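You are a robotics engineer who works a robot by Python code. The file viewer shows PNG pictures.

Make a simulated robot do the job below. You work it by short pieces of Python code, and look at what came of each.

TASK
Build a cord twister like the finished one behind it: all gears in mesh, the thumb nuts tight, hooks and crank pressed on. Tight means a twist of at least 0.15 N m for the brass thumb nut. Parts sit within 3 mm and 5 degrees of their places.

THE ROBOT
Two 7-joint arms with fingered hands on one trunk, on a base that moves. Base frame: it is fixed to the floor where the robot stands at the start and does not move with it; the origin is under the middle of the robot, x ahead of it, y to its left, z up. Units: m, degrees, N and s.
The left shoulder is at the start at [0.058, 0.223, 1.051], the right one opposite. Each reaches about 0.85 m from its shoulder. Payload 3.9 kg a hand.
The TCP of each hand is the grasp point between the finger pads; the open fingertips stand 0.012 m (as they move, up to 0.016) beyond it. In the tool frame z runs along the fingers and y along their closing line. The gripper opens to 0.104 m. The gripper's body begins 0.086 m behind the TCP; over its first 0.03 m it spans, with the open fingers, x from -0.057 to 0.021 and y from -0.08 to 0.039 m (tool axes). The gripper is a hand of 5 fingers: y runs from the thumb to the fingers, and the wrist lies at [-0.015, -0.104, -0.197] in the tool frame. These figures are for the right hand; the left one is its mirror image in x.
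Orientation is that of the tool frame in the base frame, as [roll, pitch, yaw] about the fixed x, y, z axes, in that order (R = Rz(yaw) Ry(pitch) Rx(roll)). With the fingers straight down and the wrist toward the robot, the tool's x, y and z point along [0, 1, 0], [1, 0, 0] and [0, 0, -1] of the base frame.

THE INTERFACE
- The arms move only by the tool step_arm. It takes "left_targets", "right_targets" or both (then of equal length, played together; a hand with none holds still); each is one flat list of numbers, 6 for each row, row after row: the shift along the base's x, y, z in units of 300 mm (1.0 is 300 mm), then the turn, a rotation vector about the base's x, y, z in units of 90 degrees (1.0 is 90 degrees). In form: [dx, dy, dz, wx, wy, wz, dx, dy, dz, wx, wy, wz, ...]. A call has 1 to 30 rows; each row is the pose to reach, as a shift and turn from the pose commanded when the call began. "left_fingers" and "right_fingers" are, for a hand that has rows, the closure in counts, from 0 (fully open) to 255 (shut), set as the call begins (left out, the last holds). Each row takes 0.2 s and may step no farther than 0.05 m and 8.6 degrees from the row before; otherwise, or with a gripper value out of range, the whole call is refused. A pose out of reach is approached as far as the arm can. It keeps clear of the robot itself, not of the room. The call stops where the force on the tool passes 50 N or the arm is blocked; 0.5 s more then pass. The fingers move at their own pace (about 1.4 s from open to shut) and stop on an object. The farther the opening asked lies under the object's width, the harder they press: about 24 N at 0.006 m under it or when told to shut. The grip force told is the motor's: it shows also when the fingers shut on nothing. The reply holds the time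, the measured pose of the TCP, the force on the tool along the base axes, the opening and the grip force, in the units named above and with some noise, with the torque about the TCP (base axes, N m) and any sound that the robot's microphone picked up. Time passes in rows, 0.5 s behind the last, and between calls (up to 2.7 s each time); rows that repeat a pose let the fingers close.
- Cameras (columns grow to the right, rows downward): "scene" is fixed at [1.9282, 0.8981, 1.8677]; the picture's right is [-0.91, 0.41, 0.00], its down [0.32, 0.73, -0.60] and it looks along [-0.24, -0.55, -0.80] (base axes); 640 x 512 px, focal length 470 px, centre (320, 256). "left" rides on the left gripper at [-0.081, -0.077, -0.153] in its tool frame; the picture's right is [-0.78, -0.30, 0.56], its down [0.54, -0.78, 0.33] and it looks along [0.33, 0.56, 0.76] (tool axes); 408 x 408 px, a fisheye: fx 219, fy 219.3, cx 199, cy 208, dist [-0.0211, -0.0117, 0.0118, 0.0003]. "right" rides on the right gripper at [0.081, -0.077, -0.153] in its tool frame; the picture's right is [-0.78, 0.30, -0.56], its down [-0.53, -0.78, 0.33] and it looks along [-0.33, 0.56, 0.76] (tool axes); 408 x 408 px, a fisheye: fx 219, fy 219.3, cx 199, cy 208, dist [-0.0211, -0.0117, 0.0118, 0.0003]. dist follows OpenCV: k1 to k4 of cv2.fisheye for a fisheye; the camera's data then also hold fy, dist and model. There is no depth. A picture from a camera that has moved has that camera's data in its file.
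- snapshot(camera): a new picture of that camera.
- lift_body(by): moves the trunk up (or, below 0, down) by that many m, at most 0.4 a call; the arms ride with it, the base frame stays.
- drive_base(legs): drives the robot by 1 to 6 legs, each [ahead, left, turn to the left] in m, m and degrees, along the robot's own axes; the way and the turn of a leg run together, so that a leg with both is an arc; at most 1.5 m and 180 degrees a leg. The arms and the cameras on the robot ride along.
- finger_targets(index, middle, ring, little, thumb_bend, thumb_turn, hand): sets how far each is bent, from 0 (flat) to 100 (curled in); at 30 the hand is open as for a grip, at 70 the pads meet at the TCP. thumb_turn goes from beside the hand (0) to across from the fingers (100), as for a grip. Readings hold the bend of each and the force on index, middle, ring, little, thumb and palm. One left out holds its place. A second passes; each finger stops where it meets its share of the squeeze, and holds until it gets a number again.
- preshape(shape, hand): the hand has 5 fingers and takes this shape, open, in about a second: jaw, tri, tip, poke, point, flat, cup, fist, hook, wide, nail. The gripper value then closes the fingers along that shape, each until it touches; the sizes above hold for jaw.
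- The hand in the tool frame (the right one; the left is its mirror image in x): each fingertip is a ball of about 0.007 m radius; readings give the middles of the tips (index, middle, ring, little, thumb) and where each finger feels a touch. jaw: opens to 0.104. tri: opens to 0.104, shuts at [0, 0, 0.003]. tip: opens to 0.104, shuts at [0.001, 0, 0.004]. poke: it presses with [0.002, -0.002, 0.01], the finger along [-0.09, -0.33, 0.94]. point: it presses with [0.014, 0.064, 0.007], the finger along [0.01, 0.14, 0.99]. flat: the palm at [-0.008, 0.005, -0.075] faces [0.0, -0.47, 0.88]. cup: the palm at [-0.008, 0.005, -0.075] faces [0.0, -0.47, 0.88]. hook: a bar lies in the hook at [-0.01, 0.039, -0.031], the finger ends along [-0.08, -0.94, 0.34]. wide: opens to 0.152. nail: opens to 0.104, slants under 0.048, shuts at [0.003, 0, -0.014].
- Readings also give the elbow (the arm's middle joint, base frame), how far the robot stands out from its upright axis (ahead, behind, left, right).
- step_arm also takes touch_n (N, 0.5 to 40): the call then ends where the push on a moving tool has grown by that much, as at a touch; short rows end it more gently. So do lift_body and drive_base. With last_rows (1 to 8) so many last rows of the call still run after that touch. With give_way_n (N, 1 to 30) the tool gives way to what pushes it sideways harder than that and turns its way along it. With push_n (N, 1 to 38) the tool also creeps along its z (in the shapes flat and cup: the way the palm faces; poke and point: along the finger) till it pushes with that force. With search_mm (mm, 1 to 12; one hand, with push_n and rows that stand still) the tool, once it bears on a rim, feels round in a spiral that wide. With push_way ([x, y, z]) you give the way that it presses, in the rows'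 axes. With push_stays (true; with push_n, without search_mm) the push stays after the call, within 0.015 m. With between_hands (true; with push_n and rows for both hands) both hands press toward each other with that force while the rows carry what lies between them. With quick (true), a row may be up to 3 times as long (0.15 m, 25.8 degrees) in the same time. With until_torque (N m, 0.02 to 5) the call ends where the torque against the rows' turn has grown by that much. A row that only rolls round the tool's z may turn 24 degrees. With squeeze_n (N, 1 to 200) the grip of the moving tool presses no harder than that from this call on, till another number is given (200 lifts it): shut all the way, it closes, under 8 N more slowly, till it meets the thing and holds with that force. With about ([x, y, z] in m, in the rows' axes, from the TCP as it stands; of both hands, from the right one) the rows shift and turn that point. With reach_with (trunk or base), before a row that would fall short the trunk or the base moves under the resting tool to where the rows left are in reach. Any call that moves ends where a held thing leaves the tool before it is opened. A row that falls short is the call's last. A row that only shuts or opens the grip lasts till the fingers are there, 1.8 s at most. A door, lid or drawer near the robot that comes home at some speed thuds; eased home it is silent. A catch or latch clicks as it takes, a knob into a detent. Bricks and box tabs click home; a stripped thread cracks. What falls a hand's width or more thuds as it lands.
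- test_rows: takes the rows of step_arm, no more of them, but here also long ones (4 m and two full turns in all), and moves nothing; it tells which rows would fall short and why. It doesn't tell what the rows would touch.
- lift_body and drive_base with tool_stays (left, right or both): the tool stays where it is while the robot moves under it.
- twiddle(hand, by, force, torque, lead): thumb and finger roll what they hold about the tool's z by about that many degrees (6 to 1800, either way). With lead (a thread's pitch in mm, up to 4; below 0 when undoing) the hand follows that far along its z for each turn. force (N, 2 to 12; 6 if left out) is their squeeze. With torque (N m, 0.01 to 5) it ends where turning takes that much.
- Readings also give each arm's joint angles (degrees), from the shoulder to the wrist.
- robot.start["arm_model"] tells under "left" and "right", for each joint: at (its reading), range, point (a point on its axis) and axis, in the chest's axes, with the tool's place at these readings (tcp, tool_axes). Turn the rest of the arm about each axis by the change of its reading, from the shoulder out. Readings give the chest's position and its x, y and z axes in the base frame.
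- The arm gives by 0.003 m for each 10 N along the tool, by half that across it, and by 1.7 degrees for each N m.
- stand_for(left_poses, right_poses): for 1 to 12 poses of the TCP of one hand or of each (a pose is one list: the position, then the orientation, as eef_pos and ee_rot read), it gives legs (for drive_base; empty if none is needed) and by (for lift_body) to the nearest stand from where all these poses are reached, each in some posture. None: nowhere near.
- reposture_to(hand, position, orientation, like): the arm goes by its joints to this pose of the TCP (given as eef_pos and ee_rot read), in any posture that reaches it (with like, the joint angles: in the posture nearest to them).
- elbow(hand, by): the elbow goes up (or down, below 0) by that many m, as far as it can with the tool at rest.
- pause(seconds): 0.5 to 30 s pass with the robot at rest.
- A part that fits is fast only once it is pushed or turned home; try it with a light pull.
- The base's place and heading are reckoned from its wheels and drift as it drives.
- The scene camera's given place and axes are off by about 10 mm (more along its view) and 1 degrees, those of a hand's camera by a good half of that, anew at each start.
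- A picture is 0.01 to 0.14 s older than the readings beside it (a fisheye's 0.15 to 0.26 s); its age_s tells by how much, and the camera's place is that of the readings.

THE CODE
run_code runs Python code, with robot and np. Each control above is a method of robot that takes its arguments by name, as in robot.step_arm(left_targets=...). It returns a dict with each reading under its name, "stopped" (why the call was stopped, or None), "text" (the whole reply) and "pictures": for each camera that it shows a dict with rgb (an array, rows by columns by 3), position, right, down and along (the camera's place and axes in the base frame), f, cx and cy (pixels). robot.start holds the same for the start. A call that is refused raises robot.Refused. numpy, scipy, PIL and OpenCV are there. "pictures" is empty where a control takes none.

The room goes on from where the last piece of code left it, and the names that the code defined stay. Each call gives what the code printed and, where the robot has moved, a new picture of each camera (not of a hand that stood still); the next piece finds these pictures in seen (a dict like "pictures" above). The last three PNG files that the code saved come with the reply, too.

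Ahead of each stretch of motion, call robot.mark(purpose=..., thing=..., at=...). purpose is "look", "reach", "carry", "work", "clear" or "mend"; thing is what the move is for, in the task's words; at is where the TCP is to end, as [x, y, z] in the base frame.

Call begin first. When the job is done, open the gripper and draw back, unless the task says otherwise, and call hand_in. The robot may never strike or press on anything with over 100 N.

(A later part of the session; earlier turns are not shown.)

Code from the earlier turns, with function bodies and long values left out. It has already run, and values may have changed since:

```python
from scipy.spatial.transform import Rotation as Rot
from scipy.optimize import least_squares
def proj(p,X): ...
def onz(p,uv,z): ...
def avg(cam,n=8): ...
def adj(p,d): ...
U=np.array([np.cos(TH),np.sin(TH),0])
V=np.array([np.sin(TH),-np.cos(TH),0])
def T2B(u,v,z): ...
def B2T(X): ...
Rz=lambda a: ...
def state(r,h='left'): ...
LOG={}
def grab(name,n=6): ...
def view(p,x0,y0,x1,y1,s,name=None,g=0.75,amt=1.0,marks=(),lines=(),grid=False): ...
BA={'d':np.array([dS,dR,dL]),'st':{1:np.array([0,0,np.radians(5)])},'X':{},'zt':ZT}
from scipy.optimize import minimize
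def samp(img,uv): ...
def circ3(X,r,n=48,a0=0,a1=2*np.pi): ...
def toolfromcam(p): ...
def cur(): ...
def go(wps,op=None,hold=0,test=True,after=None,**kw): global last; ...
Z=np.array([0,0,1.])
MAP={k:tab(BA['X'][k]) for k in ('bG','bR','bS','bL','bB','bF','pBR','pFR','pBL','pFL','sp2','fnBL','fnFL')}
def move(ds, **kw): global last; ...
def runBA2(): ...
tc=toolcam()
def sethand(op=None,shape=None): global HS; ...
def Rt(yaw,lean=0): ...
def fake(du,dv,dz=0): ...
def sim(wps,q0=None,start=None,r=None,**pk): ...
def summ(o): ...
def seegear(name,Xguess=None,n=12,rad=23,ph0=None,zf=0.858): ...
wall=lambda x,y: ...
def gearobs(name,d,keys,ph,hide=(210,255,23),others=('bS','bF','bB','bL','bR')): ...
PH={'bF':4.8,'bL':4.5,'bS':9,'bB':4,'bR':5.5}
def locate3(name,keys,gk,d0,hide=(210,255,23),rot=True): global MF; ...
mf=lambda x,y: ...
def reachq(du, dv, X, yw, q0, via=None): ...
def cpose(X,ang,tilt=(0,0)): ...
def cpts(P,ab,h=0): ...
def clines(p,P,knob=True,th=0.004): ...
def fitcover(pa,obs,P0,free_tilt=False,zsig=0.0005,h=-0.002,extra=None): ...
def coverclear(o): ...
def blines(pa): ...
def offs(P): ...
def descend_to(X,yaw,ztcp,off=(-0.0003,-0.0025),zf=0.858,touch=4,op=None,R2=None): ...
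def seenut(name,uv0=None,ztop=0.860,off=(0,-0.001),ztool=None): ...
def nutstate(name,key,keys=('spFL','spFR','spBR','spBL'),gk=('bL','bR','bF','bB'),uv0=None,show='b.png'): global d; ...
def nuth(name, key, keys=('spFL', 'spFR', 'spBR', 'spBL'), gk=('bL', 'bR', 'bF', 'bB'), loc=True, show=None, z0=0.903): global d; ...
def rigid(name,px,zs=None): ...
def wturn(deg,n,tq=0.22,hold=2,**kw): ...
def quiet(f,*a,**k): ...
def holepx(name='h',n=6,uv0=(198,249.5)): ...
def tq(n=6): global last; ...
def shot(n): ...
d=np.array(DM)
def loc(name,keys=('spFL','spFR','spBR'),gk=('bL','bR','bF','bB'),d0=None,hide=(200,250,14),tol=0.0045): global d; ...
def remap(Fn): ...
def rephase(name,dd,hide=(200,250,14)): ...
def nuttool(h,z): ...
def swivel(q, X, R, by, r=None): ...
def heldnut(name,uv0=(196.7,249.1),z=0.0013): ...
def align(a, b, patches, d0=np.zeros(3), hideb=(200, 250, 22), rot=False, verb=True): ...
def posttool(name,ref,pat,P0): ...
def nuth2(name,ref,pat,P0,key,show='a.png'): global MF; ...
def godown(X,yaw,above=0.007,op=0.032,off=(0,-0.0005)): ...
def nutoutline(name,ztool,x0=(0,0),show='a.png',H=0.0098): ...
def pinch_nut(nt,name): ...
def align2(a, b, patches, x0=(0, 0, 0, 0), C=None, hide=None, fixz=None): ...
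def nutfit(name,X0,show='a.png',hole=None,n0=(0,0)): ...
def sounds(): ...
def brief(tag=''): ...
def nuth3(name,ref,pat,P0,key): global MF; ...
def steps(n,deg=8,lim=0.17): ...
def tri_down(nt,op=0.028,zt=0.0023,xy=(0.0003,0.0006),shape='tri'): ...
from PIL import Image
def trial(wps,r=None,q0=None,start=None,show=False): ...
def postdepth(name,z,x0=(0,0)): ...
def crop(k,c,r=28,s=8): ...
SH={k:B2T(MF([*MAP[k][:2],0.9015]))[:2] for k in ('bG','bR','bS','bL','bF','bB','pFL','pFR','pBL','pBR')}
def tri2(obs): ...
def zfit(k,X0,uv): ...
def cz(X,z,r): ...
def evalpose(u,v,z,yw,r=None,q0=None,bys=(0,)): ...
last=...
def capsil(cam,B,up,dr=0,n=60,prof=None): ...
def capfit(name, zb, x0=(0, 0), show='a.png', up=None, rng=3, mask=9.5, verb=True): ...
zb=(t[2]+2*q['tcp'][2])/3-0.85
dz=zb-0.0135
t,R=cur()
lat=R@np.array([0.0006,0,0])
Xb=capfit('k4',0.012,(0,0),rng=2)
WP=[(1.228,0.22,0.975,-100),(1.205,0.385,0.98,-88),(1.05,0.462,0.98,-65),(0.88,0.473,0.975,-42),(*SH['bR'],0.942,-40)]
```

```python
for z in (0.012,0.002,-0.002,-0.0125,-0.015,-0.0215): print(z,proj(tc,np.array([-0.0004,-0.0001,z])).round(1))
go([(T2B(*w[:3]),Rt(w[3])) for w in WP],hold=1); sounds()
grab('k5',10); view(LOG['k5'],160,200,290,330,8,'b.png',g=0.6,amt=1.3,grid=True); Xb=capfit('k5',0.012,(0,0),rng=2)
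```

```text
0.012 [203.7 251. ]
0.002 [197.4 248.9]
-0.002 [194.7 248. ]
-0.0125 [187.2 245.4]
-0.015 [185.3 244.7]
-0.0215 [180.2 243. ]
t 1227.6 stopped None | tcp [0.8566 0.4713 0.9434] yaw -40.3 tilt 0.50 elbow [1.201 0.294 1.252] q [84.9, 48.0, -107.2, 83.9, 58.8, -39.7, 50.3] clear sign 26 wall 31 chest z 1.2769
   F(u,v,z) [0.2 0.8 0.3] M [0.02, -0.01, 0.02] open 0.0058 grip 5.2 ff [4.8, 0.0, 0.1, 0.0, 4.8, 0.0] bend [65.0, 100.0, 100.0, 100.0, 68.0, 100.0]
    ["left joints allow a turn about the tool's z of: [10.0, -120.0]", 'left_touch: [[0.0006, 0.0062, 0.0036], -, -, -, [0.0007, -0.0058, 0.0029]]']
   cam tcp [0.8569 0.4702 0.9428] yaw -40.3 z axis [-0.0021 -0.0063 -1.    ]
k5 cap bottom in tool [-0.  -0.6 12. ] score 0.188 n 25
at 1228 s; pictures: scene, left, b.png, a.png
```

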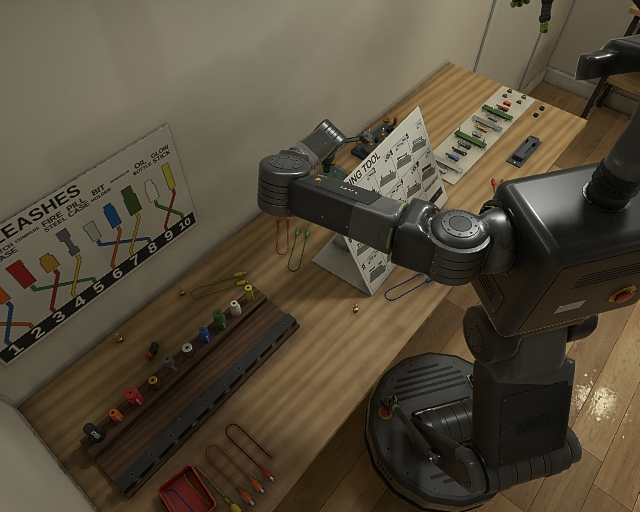

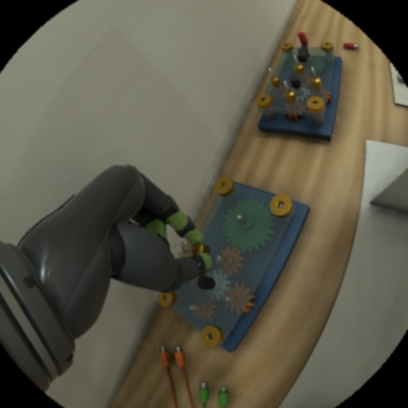

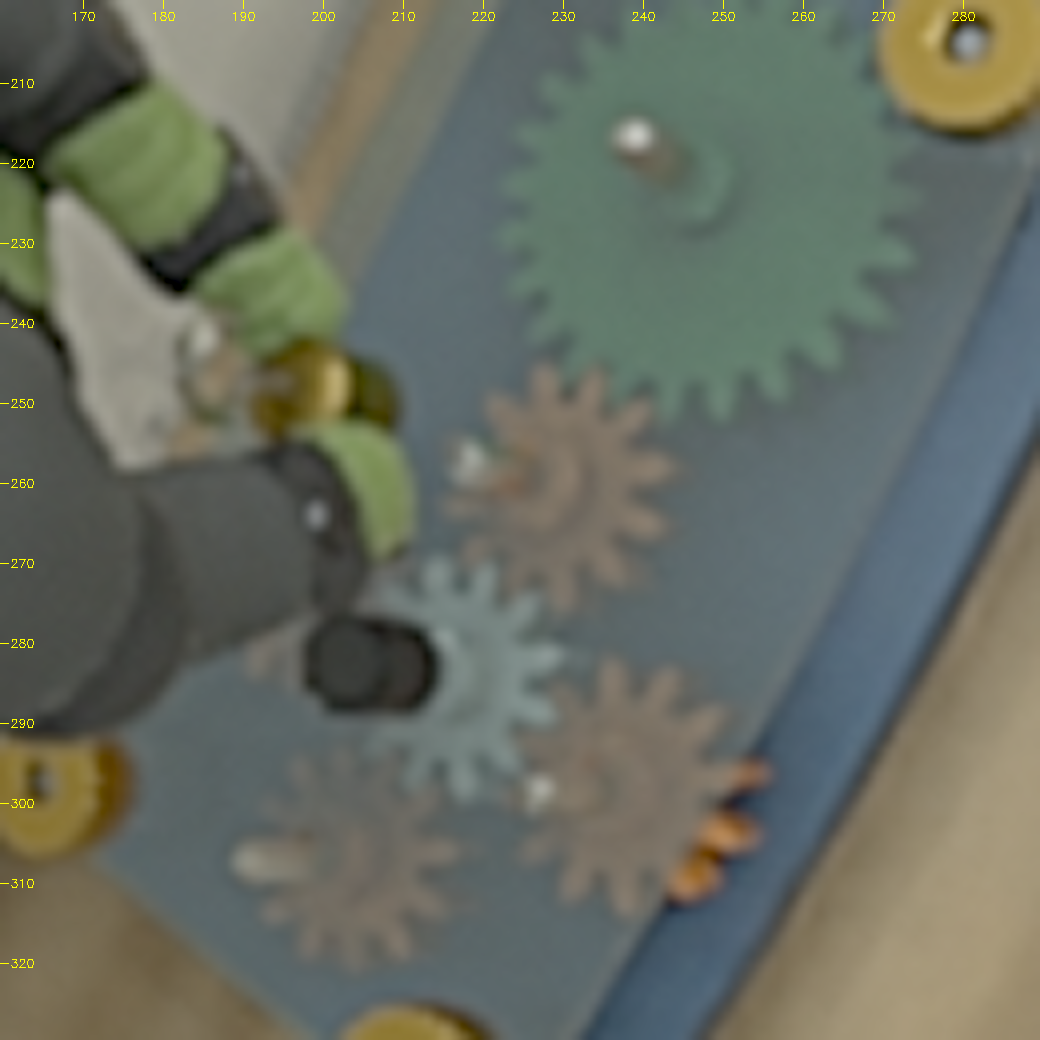

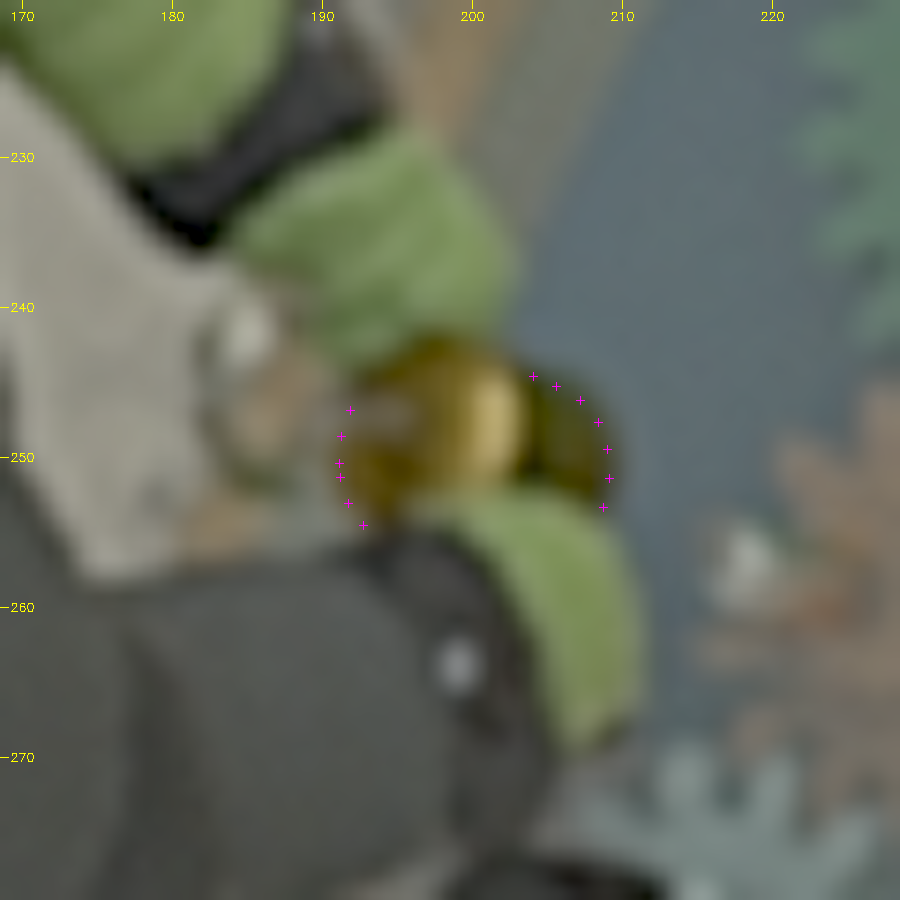

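```python
DM=(MF(MAP['bR'])-T2B(*MAP['bR']))*[1,1,0]
ok=loc('k5',keys=(),gk=('bR','bF','bL'),d0=DM)
q=LOG['k5']; pa=adj(q,BA['d'][2]); t,R=toolfromcam(q)
tops={k:MF([*MAP[k][:2],0.9015]) for k in ('bR','bG','bF','bL','pFR','pFL','pBL','pBR')}
P=tops['bR']; print(B2T(P),np.round(R.T@(P-t)*1e3,1),proj(pa,P))
view(q,180,195,300,345,7,'a.png',g=0.6,amt=1.3,grid=True,marks=[proj(pa,v_) for v_ in tops.values()])
view(q,205,240,245,280,22,'b.png',g=0.7,amt=1.5,grid=True,lines=[proj(pa,circ3(P-Z*0.0005,0.0025)),(proj(pa,circ3(P-Z*0.0108,0.0025)),(255,0,255))])
```

```text
map shift [-8.36  2.23  1.87] rot -0.54 {'bR': [0.03, -0.03], 'bF': [-0.34, -0.15], 'bL': [0.26, 0.29]}
[0.8577 0.4706 0.9034] [ 1.1 -0.3 39.4] [217.4719 256.7029]
at 1228 s; pictures: a.png, b.png
```

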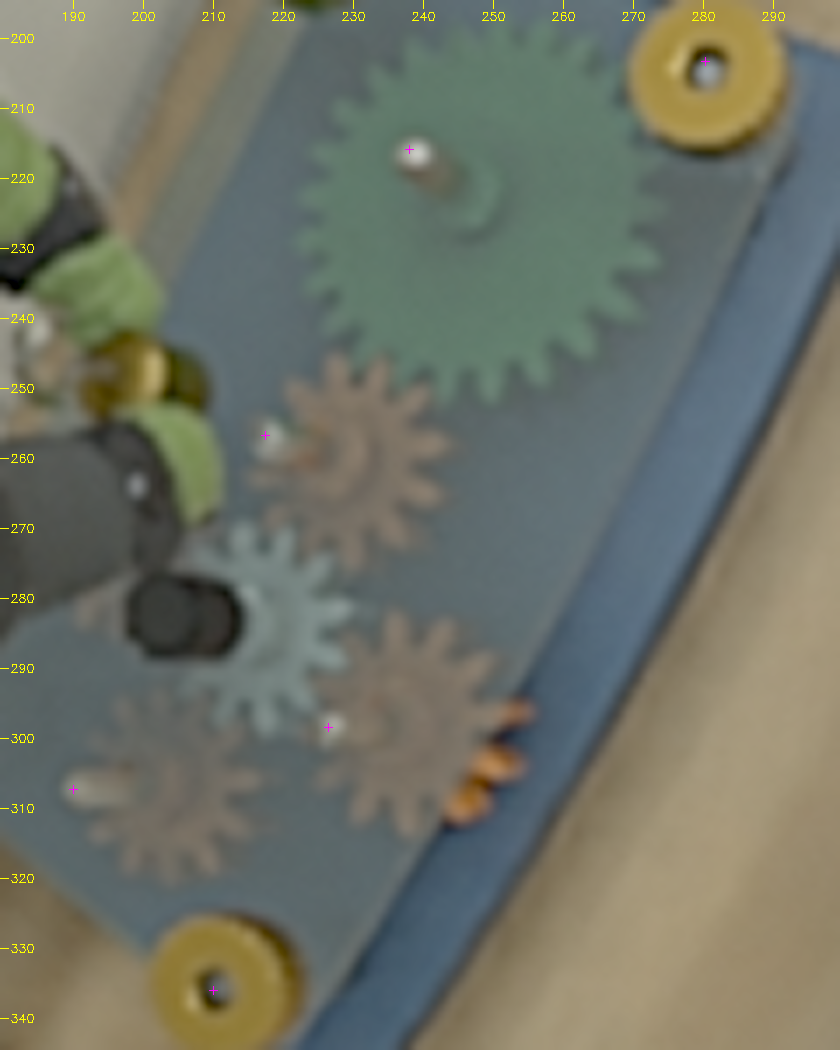

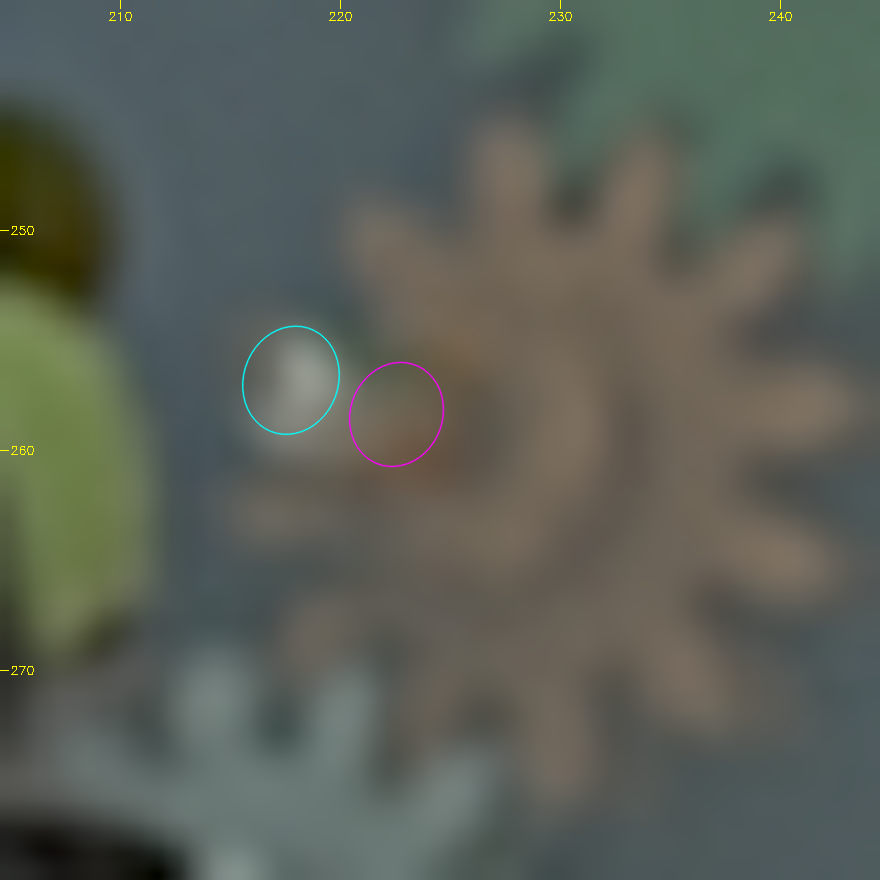

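```python
def nutobs(name,F,keys,hide=None):
    q=LOG[name]; pa=adj(q,BA['d'][2]); img=q['rgbf']; Y=(img[...,0]+img[...,1]-2*img[...,2])/(img.sum(2)+20); Y=np.repeat(Y[...,None],3,2); out=[]
    prof=[(0.0008,0.0105),(0.0093,0.0105),(0.010,0.0098)]
    for k in keys:
        Xm=T2B(*MAP[k][:2],0.9012); B0=F(Xm)-Z*0.01; c=proj(pa,B0)
        if not ((c>14).all() and (c<394).all() and np.hypot(*(c-204))<215): continue
        sil=lambda x,dr:capsil(pa,B0+np.r_[x,0]*1e-3,Z,dr,prof=prof)
        def g(x): return (samp(Y,sil(x,-0.0008))-samp(Y,sil(x,0.0008)))[:,0]
        s=minimize(lambda x:-g(x).mean(),[0,0],method='Nelder-Mead',options=dict(xatol=0.02,fatol=1e-5,initial_simplex=[[0,0],[1,0],[0,1]]))
        if (g(s.x)>0.03).mean()>0.85: out.append((k,Xm,proj(pa,B0+np.r_[s.x,0]*1e-3+Z*0.01)))
    return out
def loc4(name,gk,nk=('pFR','pFL','pBL','pBR'),d0=None,hide=(200,250,16),zs=0.0015,verb=True):
    global MF,d
    q=LOG[name]; pa=adj(q,BA['d'][2]); t,R=toolfromcam(q); d0=np.array(DM if d0 is None else d0)*[1,1,0]; C0=T2B(*MAP['bR']); F=lambda x,X:C0+Rz(x[3])@(X-C0)+x[:3]
    x=np.r_[d0,-0.009]; z0=(t[2]-q['tcp'][2])/2
    for it in range(2):
        obs=nutobs(name,lambda X:F(x,X),nk)
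        if it==1 and gk: obs+=gearobs(name,F(x,T2B(*MAP['bS']))-T2B(*MAP['bS']),gk,dict(PH),hide)
        if len(obs)>=2: x=least_squares(lambda x:np.r_[np.concatenate([(proj(pa,F(x,X))-uv)/0.25 for k,X,uv in obs]),(x[2]-z0)/zs,(x[3]+0.009)/0.008],x,loss='soft_l1',x_scale=1e-3).x
    d=x[:3]; MF=lambda P:F(x,T2B(*P))
    if verb: print('map shift',np.round([d@U*1e3,d@V*1e3,d[2]*1e3],2),'rot %.2f'%np.degrees(x[3]),{k:np.round(proj(pa,F(x,X))-uv,2).tolist() for k,X,uv in obs})
    return t,R
def shaft(name,key,gk,**kw):
    t,R=loc4(name,gk,**kw); P=MF([*MAP[key][:2],0.9015]); pt=R.T@(P-t); print(key,'top in tool',np.round(pt*1e3,1),'px',proj(tc,pt).round(1)); return pt
pt=shaft('k5','bR',('bR','bF','bL'))
print(proj(adj(LOG['k5'],BA['d'][2]),MF([*MAP['bR'][:2],0.9015])))
```

```text
fit xy [-0.34 -1.07 33.01] cost 18.6
fit xy [-0.42 -0.52  1.99] cost 92.1
fit xy [-0.75  0.09  3.04] cost 72.1
map shift [-8.1   2.45  2.5 ] rot -0.40 {'pFR': [0.15, -0.15], 'pFL': [0.53, -0.05], 'pBL': [0.29, -1.17], 'pBR': [0.03, 0.21], 'bR': [-0.54, -0.1], 'bF': [-0.45, 0.2], 'bL': [-0.14, 0.4]}
bR top in tool [ 1.4 -0.3 38.8] px [216.9 256.8]
[216.8918 256.7557]
at 1228 s; pictures: none, as the robot has not moved
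```

```python
DM=d*[1,1,0]; CB=np.array([-0.0003,-0.0001,0.012])
t,R=cur(); s_=R@(np.array([0.0015,0.0,0.0395])-CB-np.array([0,0,0.005])); lat=s_*[1,1,0]
quiet(move,[lat*a+Z*s_[2]*b for a,b in ((0.4,0.2),(0.85,0.55),(1,0.85),(1,1),(1,1))]); brief('above')
grab('k6',10); pt=quiet(shaft,'k6','bR',('bR','bF','bL')); pt=shaft('k6','bR',('bF','bL')); Xb=capfit('k6',0.012,(0,0),rng=1,show=None)
pa=adj(LOG['k5'],BA['d'][2])
q=LOG['k6']; view(q,175,205,275,325,8,'a.png',g=0.6,amt=1.3,grid=True,marks=[proj(tc,pt)],lines=[proj(tc,circ3(pt+np.array([0,0,0.0108]),0.0025))])
```

```text
above t 1228.6 None tcp [0.8582 0.4726 0.9203] yaw -40.3 M [-0.02, 0.03, 0.04] Ftool [-0.7 -0.1  0.7]  ff [4.8, 0.0, 4.8] idx [-1.  11.   4.2] mid [  8.   -3.5 -56.5] th [ -0.2 -11.7   2.6]  [[0.0001, 0.0059, 0.0031], -, -, -, [0.0006, -0.0062, 0.0029]]
fit xy [-0.07 -0.6   2.1 ] cost 99.5
fit xy [-0.88 -0.21  1.63] cost 34.0
map shift [-10.55   3.99  -1.29] rot -0.58 {'pFR': [0.4, -0.07], 'pFL': [0.37, -0.21], 'pBR': [-0.06, 0.11], 'bF': [-0.37, -0.06], 'bL': [-0.37, 0.34]}
bR top in tool [-1.6  1.  18.3] px [208.1 250.6]
k6 cap bottom in tool [ 0.  -0.5 12. ] score 0.182 n 25
at 1229 s; pictures: scene, left, a.png
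```

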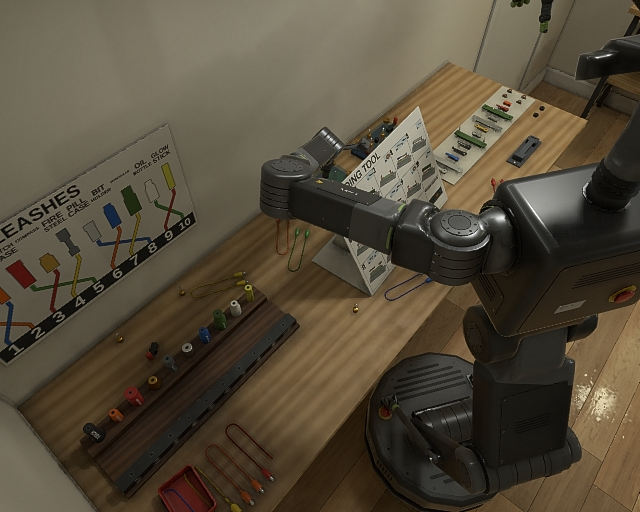

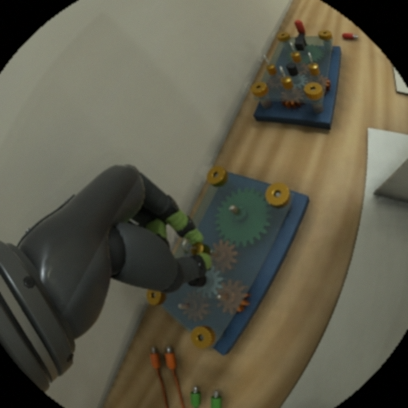

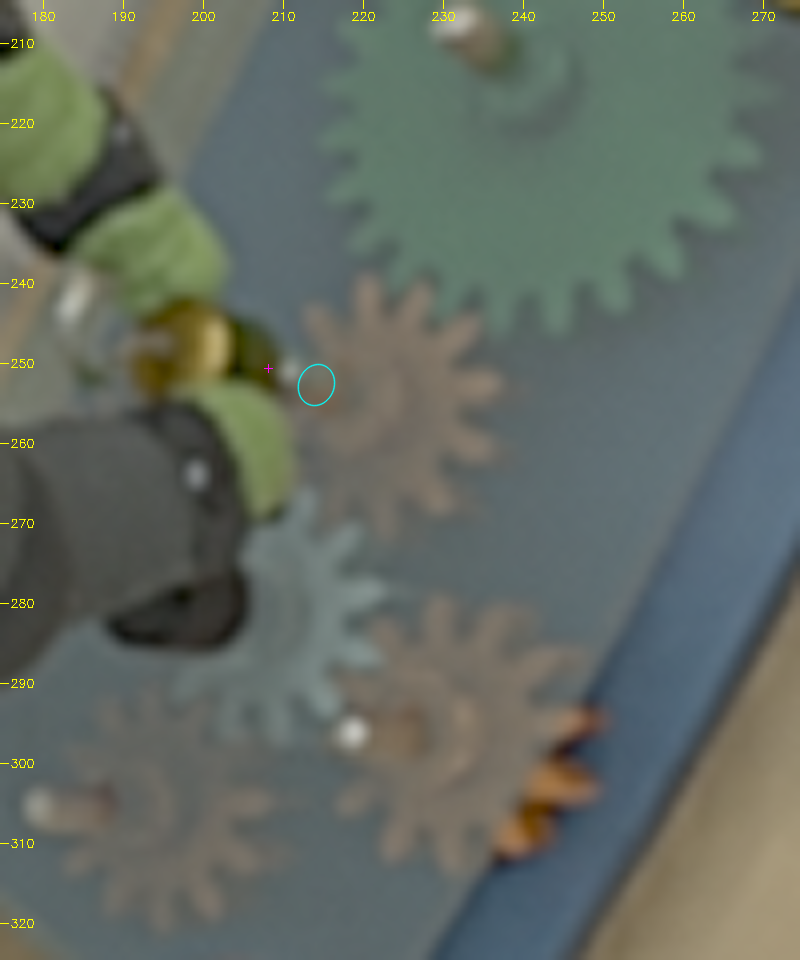

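```python
pt1=shaft('k6','bR',('bR','bF','bL'),hide=(200,255,14))
pa=adj(LOG['k6'],BA['d'][2]); t,R=toolfromcam(LOG['k6'])
for k,px in (('bF',(218.6,296.1)),('bL',(179.4,305.2)),('bG',(231.5,207.3))): print(k,proj(pa,MF([*MAP[k][:2],0.901])).round(1),px)
view(LOG['k6'],195,232,245,278,20,'a.png',g=0.7,amt=1.5,grid=True,marks=[proj(tc,pt1)],lines=[proj(tc,circ3(pt1+np.array([0,0,0.0005]),0.0025)),proj(tc,circ3(pt1+np.array([0,0,0.0108]),0.0025)),proj(tc,circ3(pt1+np.array([0,0,0.0255]),0.0175))])
```

```text
fit xy [ 0.06 -1.03 32.84] cost 17.7
fit xy [ 0.01 -0.55  2.36] cost 99.5
fit xy [-0.75 -0.22  2.17] cost 34.0
map shift [-10.51   3.88  -1.29] rot -0.56 {'pFR': [0.47, -0.02], 'pFL': [0.47, -0.1], 'pBR': [-0.02, 0.17], 'bR': [-0.17, -0.28], 'bF': [-0.21, -0.03], 'bL': [-0.25, 0.32]}
bR top in tool [-1.6  0.9 18.3] px [208.2 250.7]
bF [217.7 296.4] (218.6, 296.1)
bL [179.  305.7] (179.4, 305.2)
bG [230.8 206.5] (231.5, 207.3)
at 1229 s; pictures: a.png
```

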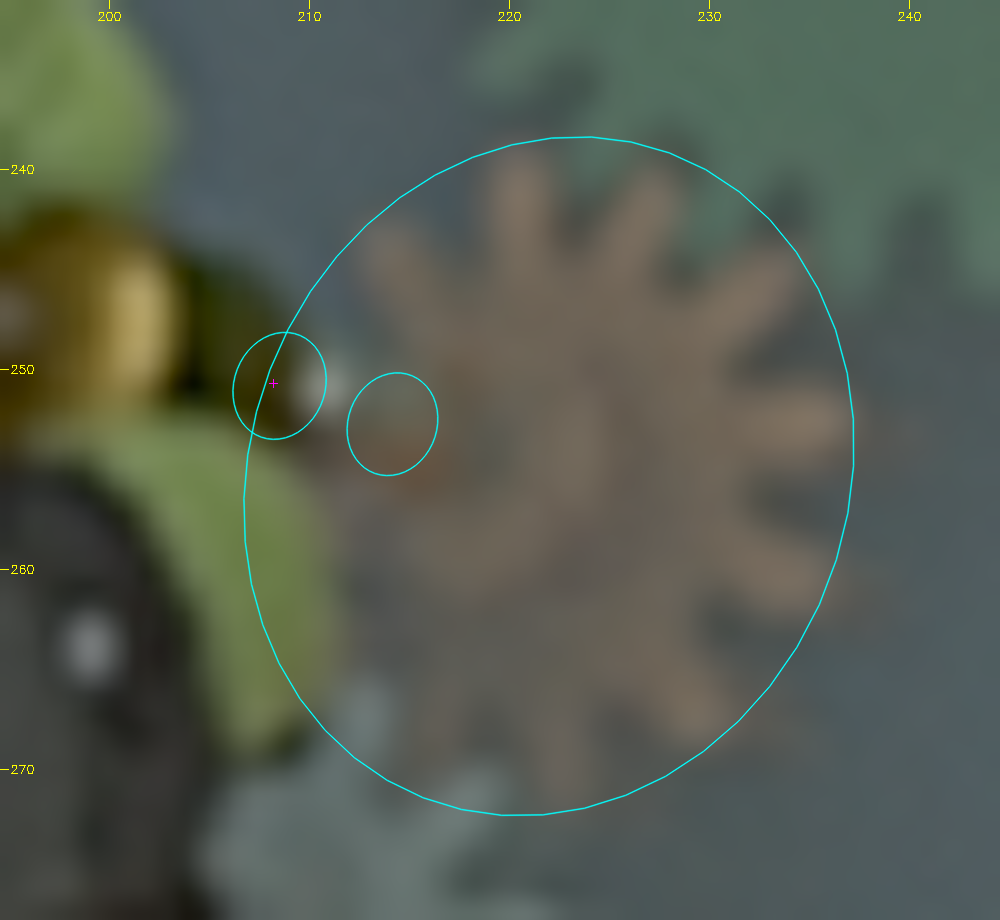

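```python
t,R=cur(); lat=R@np.array([-0.0016,0.001,0]); lat[2]=0; z0=last['left_eef_pos'][2]
quiet(move,[lat*0.7-Z*0.0015,lat-Z*0.0035]+[lat-Z*0.005]*7,push_n=3); brief('push'); print('sunk',(z0-last['left_eef_pos'][2])*1e3)
grab('k7',10); pt=quiet(shaft,'k7','bR',('bR','bF','bL'),hide=(200,255,14)); print(np.round(pt*1e3,1)); Xb=capfit('k7',0.012,(0,0),rng=1)
```

```text
push t 1230.8 None tcp [0.8558 0.4727 0.9057] yaw -40.3 M [-0.02, -0.01, -0.03] Ftool [-0.5 -0.4 -3.2] [-0.1  0.  -0.5] ff [4.5, 0.0, 4.8] idx [-1.4 10.7  3.7] mid [  8.   -3.5 -56.5] th [ -0.2 -11.7   2.6]  [[-0.0004, 0.0063, 0.0036], -, -, -, [-0.0007, -0.0055, 0.0017]]
sunk 14.600000000000058
[ 0.  -0.2  3.8]
k7 cap bottom in tool [ 0.3 -0.1 12. ] score 0.162 n 25
at 1231 s; pictures: scene, left, a.png
```

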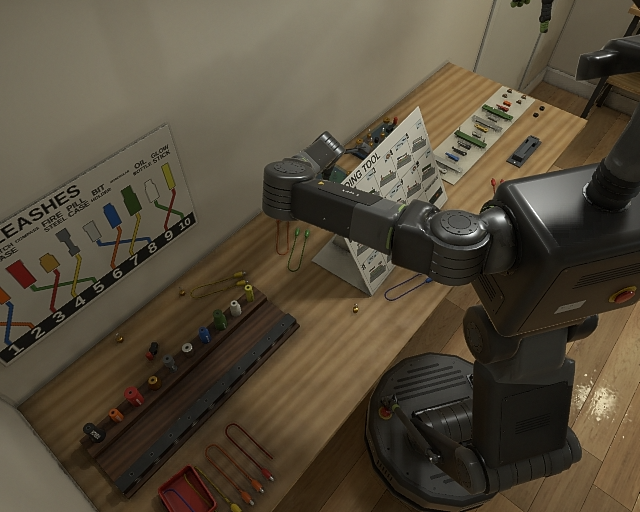

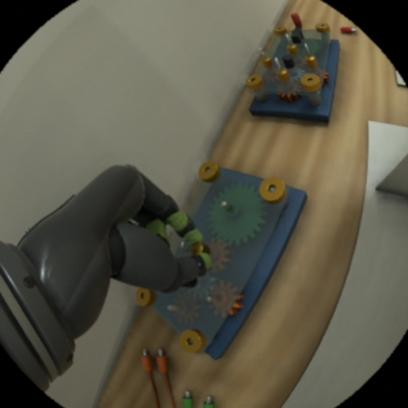

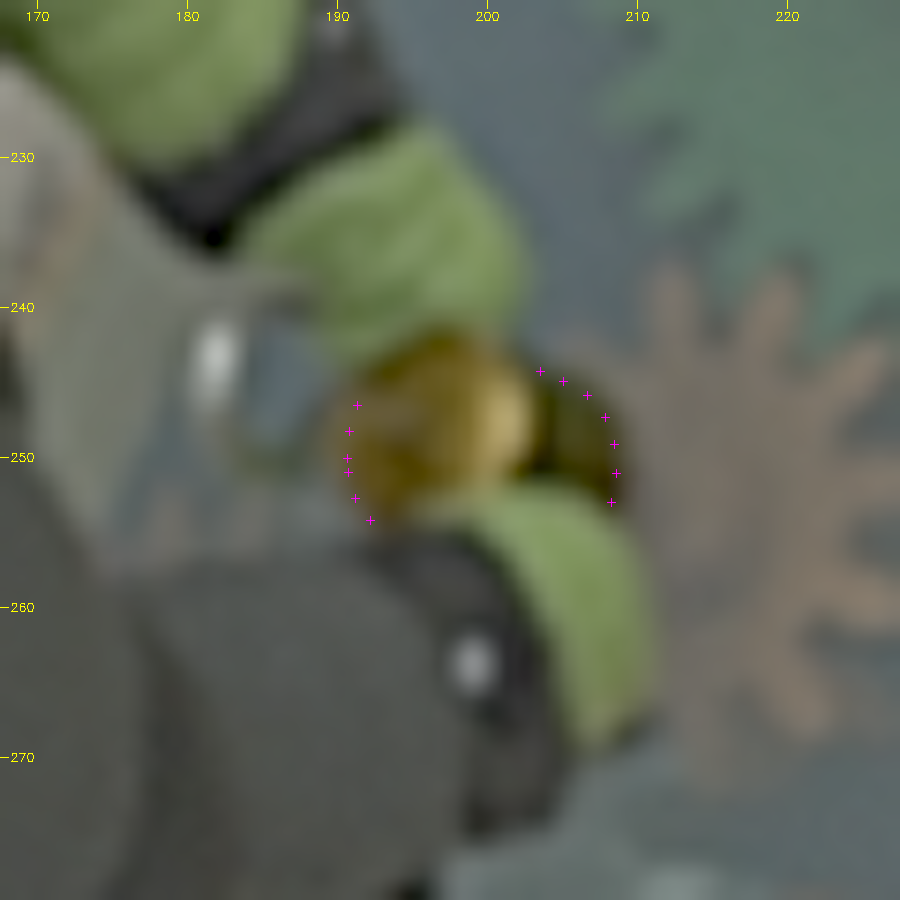

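```python
t,R=cur(); robot.mark(purpose='work',thing='hook',at=[float(x) for x in t-Z*0.002])
z0=last['left_eef_pos'][2]
quiet(move,[np.zeros(3)]*7,left_fingers=255,squeeze_n=12,push_n=9); brief('press'); print('sunk',(z0-last['left_eef_pos'][2])*1e3,last['left_opening'],last['left_grasp_force'])
grab('k8',10); pt=quiet(shaft,'k8','bR',('bR','bF','bL'),hide=(200,255,14)); print(np.round(pt*1e3,1)); Xb=capfit('k8',0.012,(0,0),rng=1)
```

```text
press t 1232.7 None tcp [0.8465 0.463  0.9005] yaw -41.0 M [-0.09, -0.29, 0.04] Ftool [-13.9  -2.7  -3. ] [-2.4 -0.9 -6.3] ff [0.1, 0.1, 0.0] idx [-4.9 -3.5 -0.9] mid [  9.   -3.5 -56. ] th [ 5.5 -1.5 -0.7] 
sunk 5.199999999999982 0.0042 12.4
[15.5  0.9 -3. ]
numpy/_core/fromnumeric.py:3860: RuntimeWarning: Mean of empty slice.
  return _methods._mean(a, axis=axis, dtype=dtype,
numpy/_core/_methods.py:144: RuntimeWarning: invalid value encountered in divide
  ret = ret.dtype.type(ret / rcount)
k8 cap bottom in tool [ 1.5 -1.  12. ] score 0.087 n 8
at 1233 s; pictures: scene, right, left, a.png
```

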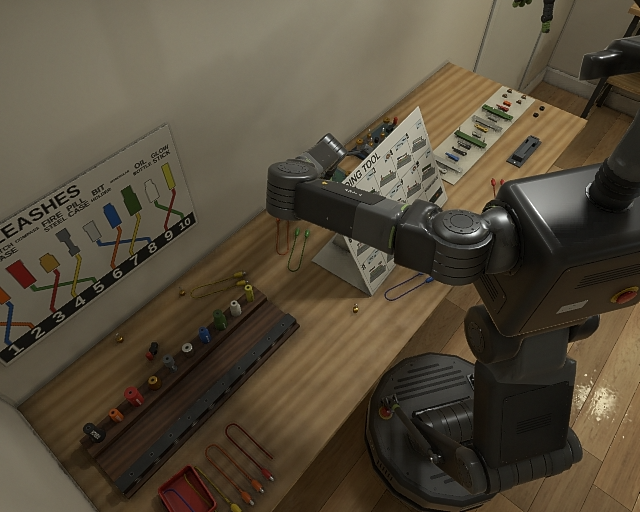

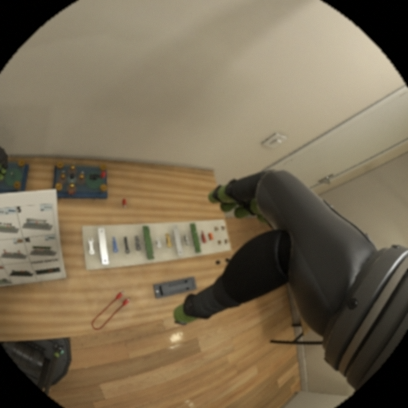

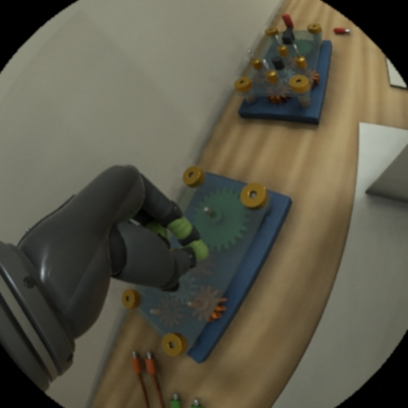

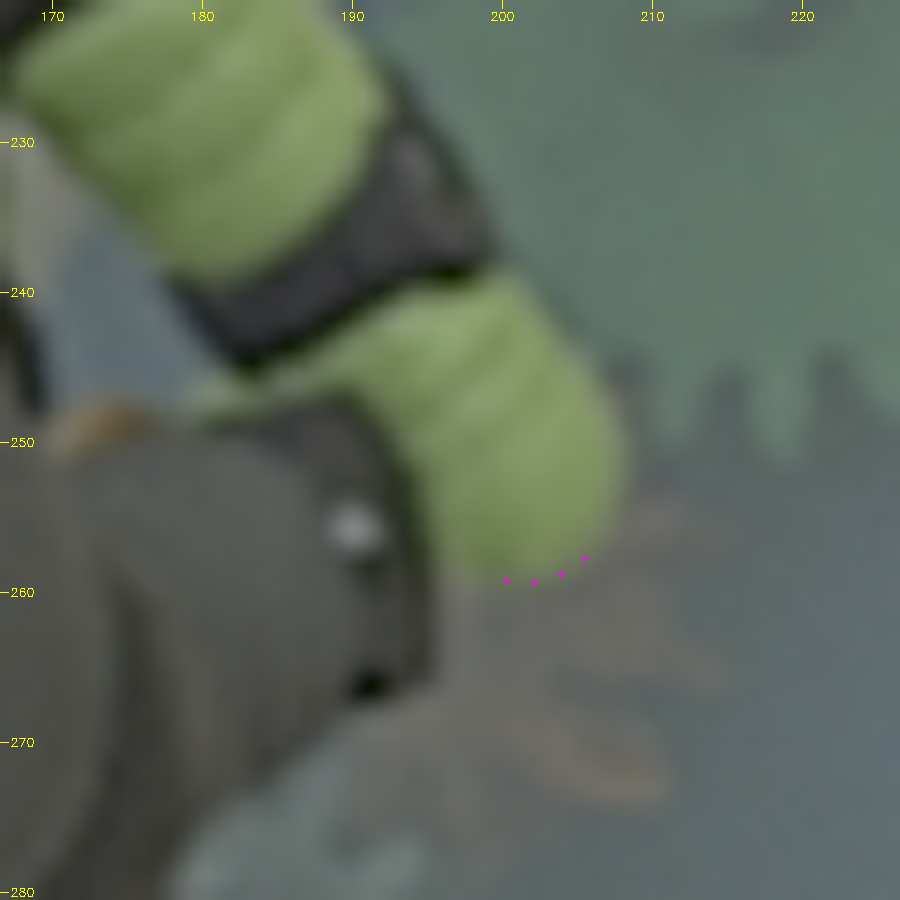

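```python
t,R=cur(); ex=R[:,0]*[1,1,0]; robot.mark(purpose='mend',thing='hook',at=[float(x) for x in t+Z*0.006])
quiet(move,[-ex*0.005+Z*0.001,-ex*0.010+Z*0.003,-ex*0.013+Z*0.005,-ex*0.013+Z*0.005]); brief('ease'); state(last)
grab('k9',10); pt=quiet(shaft,'k9','bR',('bF','bL'),hide=(200,255,14)); print(np.round(pt*1e3,1), np.round([d@U*1e3,d@V*1e3],1))
view(LOG['k9'],150,205,250,305,10,'a.png',g=0.6,amt=1.3,grid=True,marks=[proj(tc,pt)])
```

```text
ease t 1233.5 stopped in row 1 (left hand): the held thing left the tool; the commanded pose is now the measured one tcp [0.8474 0.4679 0.8992] yaw -40.9 M [-0.02, -0.07, -0.01] Ftool [-2.5  0.2 -1. ]  ff [0.1, 0.1, 0.0] idx [-3.9 -9.1 -1.4] mid [  8.6  -3.5 -49.7] th [ 3.9  4.8 -2.4] 
t 1233.5 stopped stopped in row 1 (left hand): the held thing left the tool; the commanded pose is now the measured one | tcp [0.8474 0.4679 0.8992] yaw -40.9 tilt 0.91 elbow [1.187 0.294 1.226] q [79.2, 45.2, -106.4, 79.5, 55.3, -35.7, 52.2] clear sign 32 wall 33 chest z 1.2768
   F(u,v,z) [-2.  -1.5  1. ] M [-0.02, -0.07, -0.01] open 0.0001 grip 12.3 ff [0.1, 0.1, 0.0, 0.0, 0.0, 0.1] bend [75.0, 95.0, 97.0, 98.0, 73.0, 100.0]
    ["left joints allow a turn about the tool's z of: [10.0, -110.0]", 'stopped in row 1 (left hand): the held thing left the tool; the commanded pose is now the measured one']
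[10.1 -0.1 -4. ] [-6.2  6.9]
at 1234 s; pictures: scene, right, left, a.png
```

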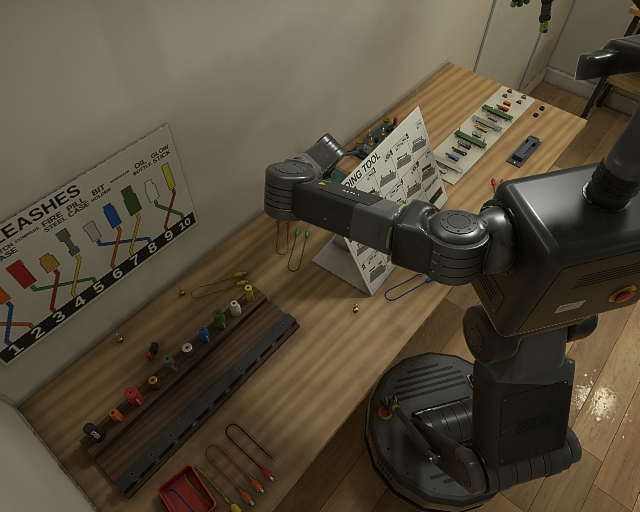

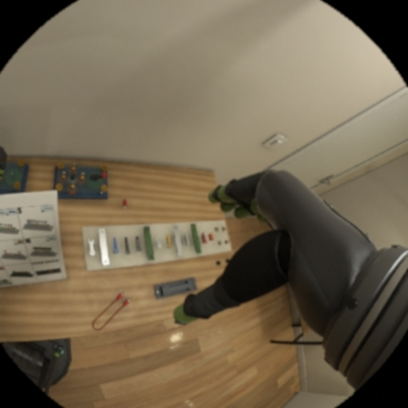

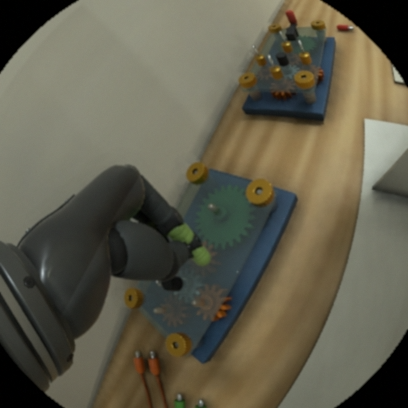

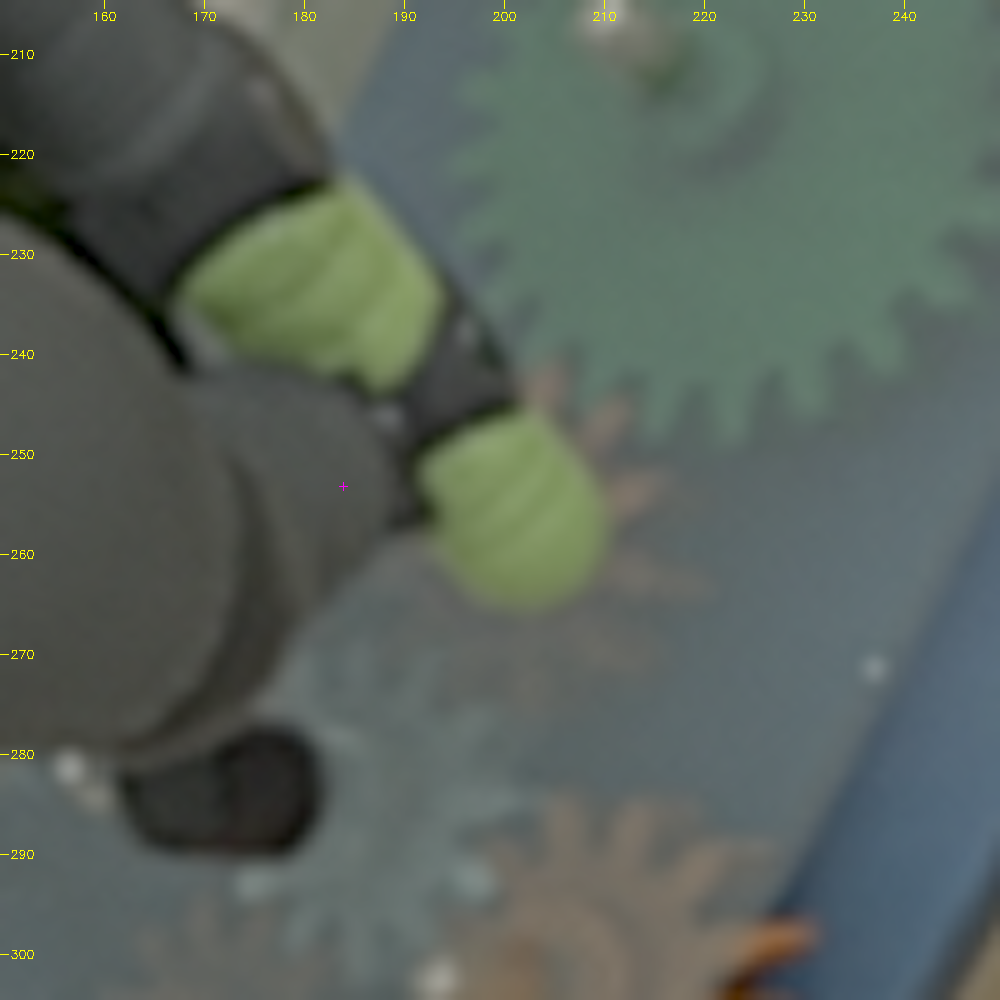

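```python
t,R=cur(); ex=R[:,0]*[1,1,0]; w=Rot.from_matrix(Rt(-40)@R.T).as_rotvec()*180/np.pi
quiet(move,[np.r_[-ex*0.004+Z*0.002,w*0.5],np.r_[-ex*0.007+Z*0.006,w]]); brief('aside')
quiet(move,[Z*0.004,Z*0.010,Z*0.014,Z*0.015,Z*0.015],op=0.03,squeeze_n=5); brief('open'); sethand(0.03,'tip')
grab('k10',10); pt=quiet(shaft,'k10','bR',('bF','bL'),hide=(200,255,14),d0=d); print(np.round(pt*1e3,1), np.round([d@U*1e3,d@V*1e3],1))
view(LOG['k10'],150,205,250,305,10,'a.png',g=0.6,amt=1.3,grid=True,marks=[proj(tc,pt)])
```

```text
aside t 1234.9 None tcp [0.8456 0.4645 0.9042] yaw -40.1 M [0.01, -0.02, 0.0] Ftool [ 0.1 -0.5 -0.7]  ff [0.1, 0.0, 0.1] idx [ -3.7 -11.   -2.1] mid [  8.2  -2.  -58.3] th [ 3.1  8.1 -2. ] 
open t 1236.2 None tcp [0.8447 0.4654 0.9207] yaw -40.2 M [0.0, -0.01, 0.01] Ftool [-0.1 -0.2  0.4]  ff [0.0, 0.0, 0.0] idx [-1.3 21.9  4.1] mid [  8.6  -3.3 -46.6] th [ -0.3 -22.    3.2] 
[16.6 -0.5 18. ] [-7.3  5.4]
at 1236 s; pictures: scene, left, a.png
```

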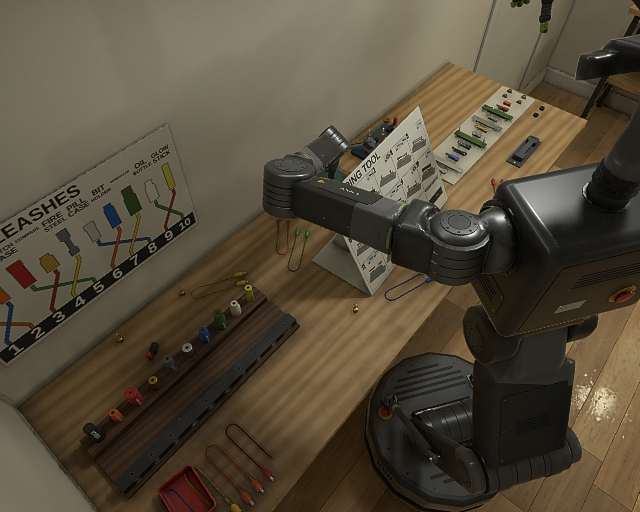

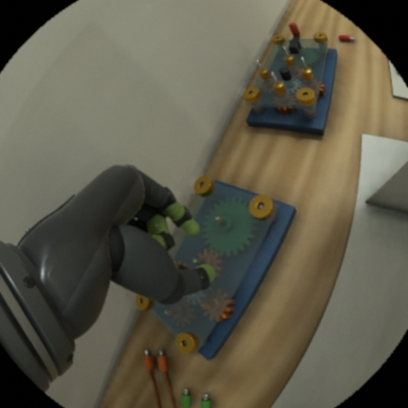

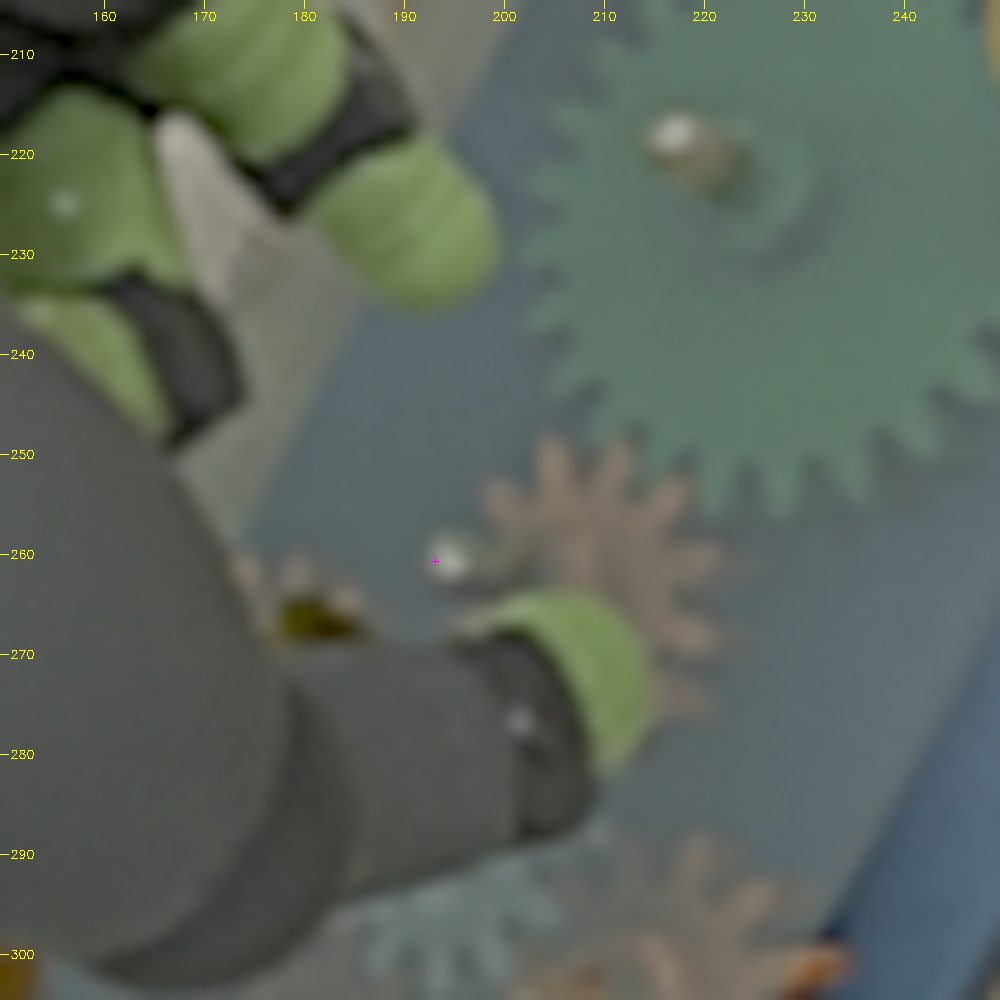

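```python
s=avg('scene',8); r_=avg('right',8)
Image.fromarray(np.hstack([view(s,280,140,360,220,7,None,grid=True),view(r_,0,140,80,220,7,None,grid=True)])).save('a.png')
q=LOG['k10']; pa=adj(q,BA['d'][2]); print(B2T(onz(pa,np.array([181.,270.]),0.897)), {k:np.round(B2T(MF([*MAP[k][:2],0.9]))[:2],4) for k in ('bR','bS','bB','bL')})
```

```text
[0.8739 0.4857 0.897 ] {'bR': array([0.8588, 0.4737]), 'bS': array([0.889 , 0.4756]), 'bB': array([0.887 , 0.5061]), 'bL': array([0.9194, 0.4775])}
at 1236 s; pictures: a.png
```

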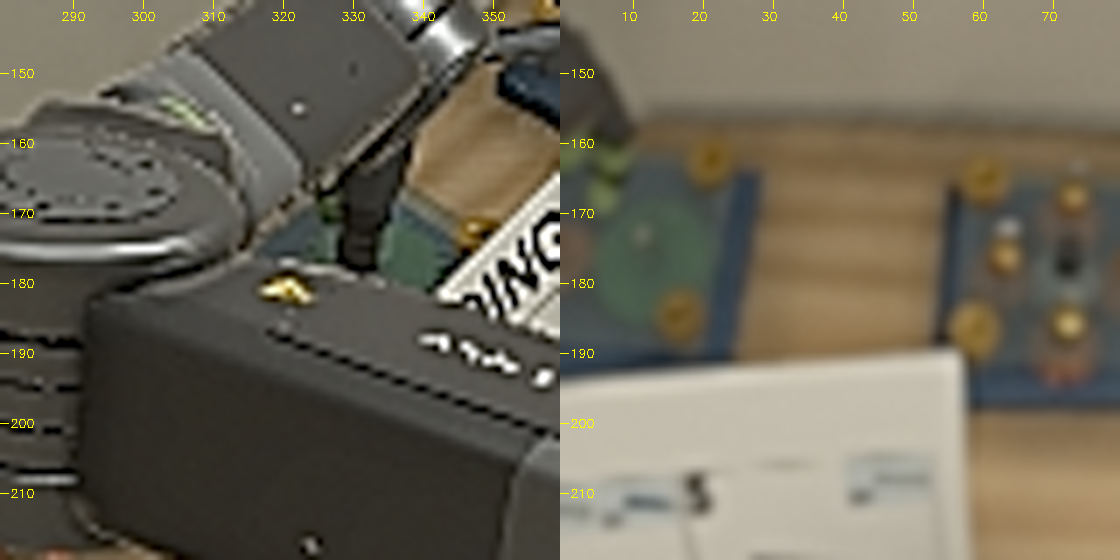

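```python
tg=T2B(0.872,0.482,0.948); robot.mark(purpose='mend',thing='hook',at=[float(x) for x in tg])
t,R=cur(); o=sim([(t+Z*0.018,R),(tg,Rt(-40))]); print(summ(o))
go([(t+Z*0.018+(tg-t)*[0.2,0.2,0],R),(tg,Rt(-40))],step=0.02,hold=1); sounds()
grab('k11',12); view(LOG['k11'],180,215,270,305,11,'a.png',g=0.65,amt=1.4,grid=True)
```

```text
sign 27 wall 20 self 296 err 0.000 lim 41 endq [  84   50 -106   83   61  -40   46]
t 1237.7 stopped None | tcp [0.8732 0.484  0.9483] yaw -40.1 tilt 0.28 elbow [1.212 0.292 1.252] q [84.1, 50.1, -104.7, 83.4, 60.4, -40.4, 46.1] clear sign 38 wall 19 chest z 1.2767
   F(u,v,z) [ 0.4  0.  -0.1] M [0.02, 0.01, 0.06] open 0.0278 grip 0.0 ff [0.0, 0.1, 0.1, 0.0, 0.1, 0.0] bend [58.0, 93.0, 95.0, 96.0, 58.0, 100.0]
    ["left joints allow a turn about the tool's z of: [10.0, -120.0]"]
   cam tcp [0.8728 0.4831 0.9471] yaw -40.0 z axis [ 0.0038 -0.001  -1.    ]
at 1238 s; pictures: scene, left, a.png
```

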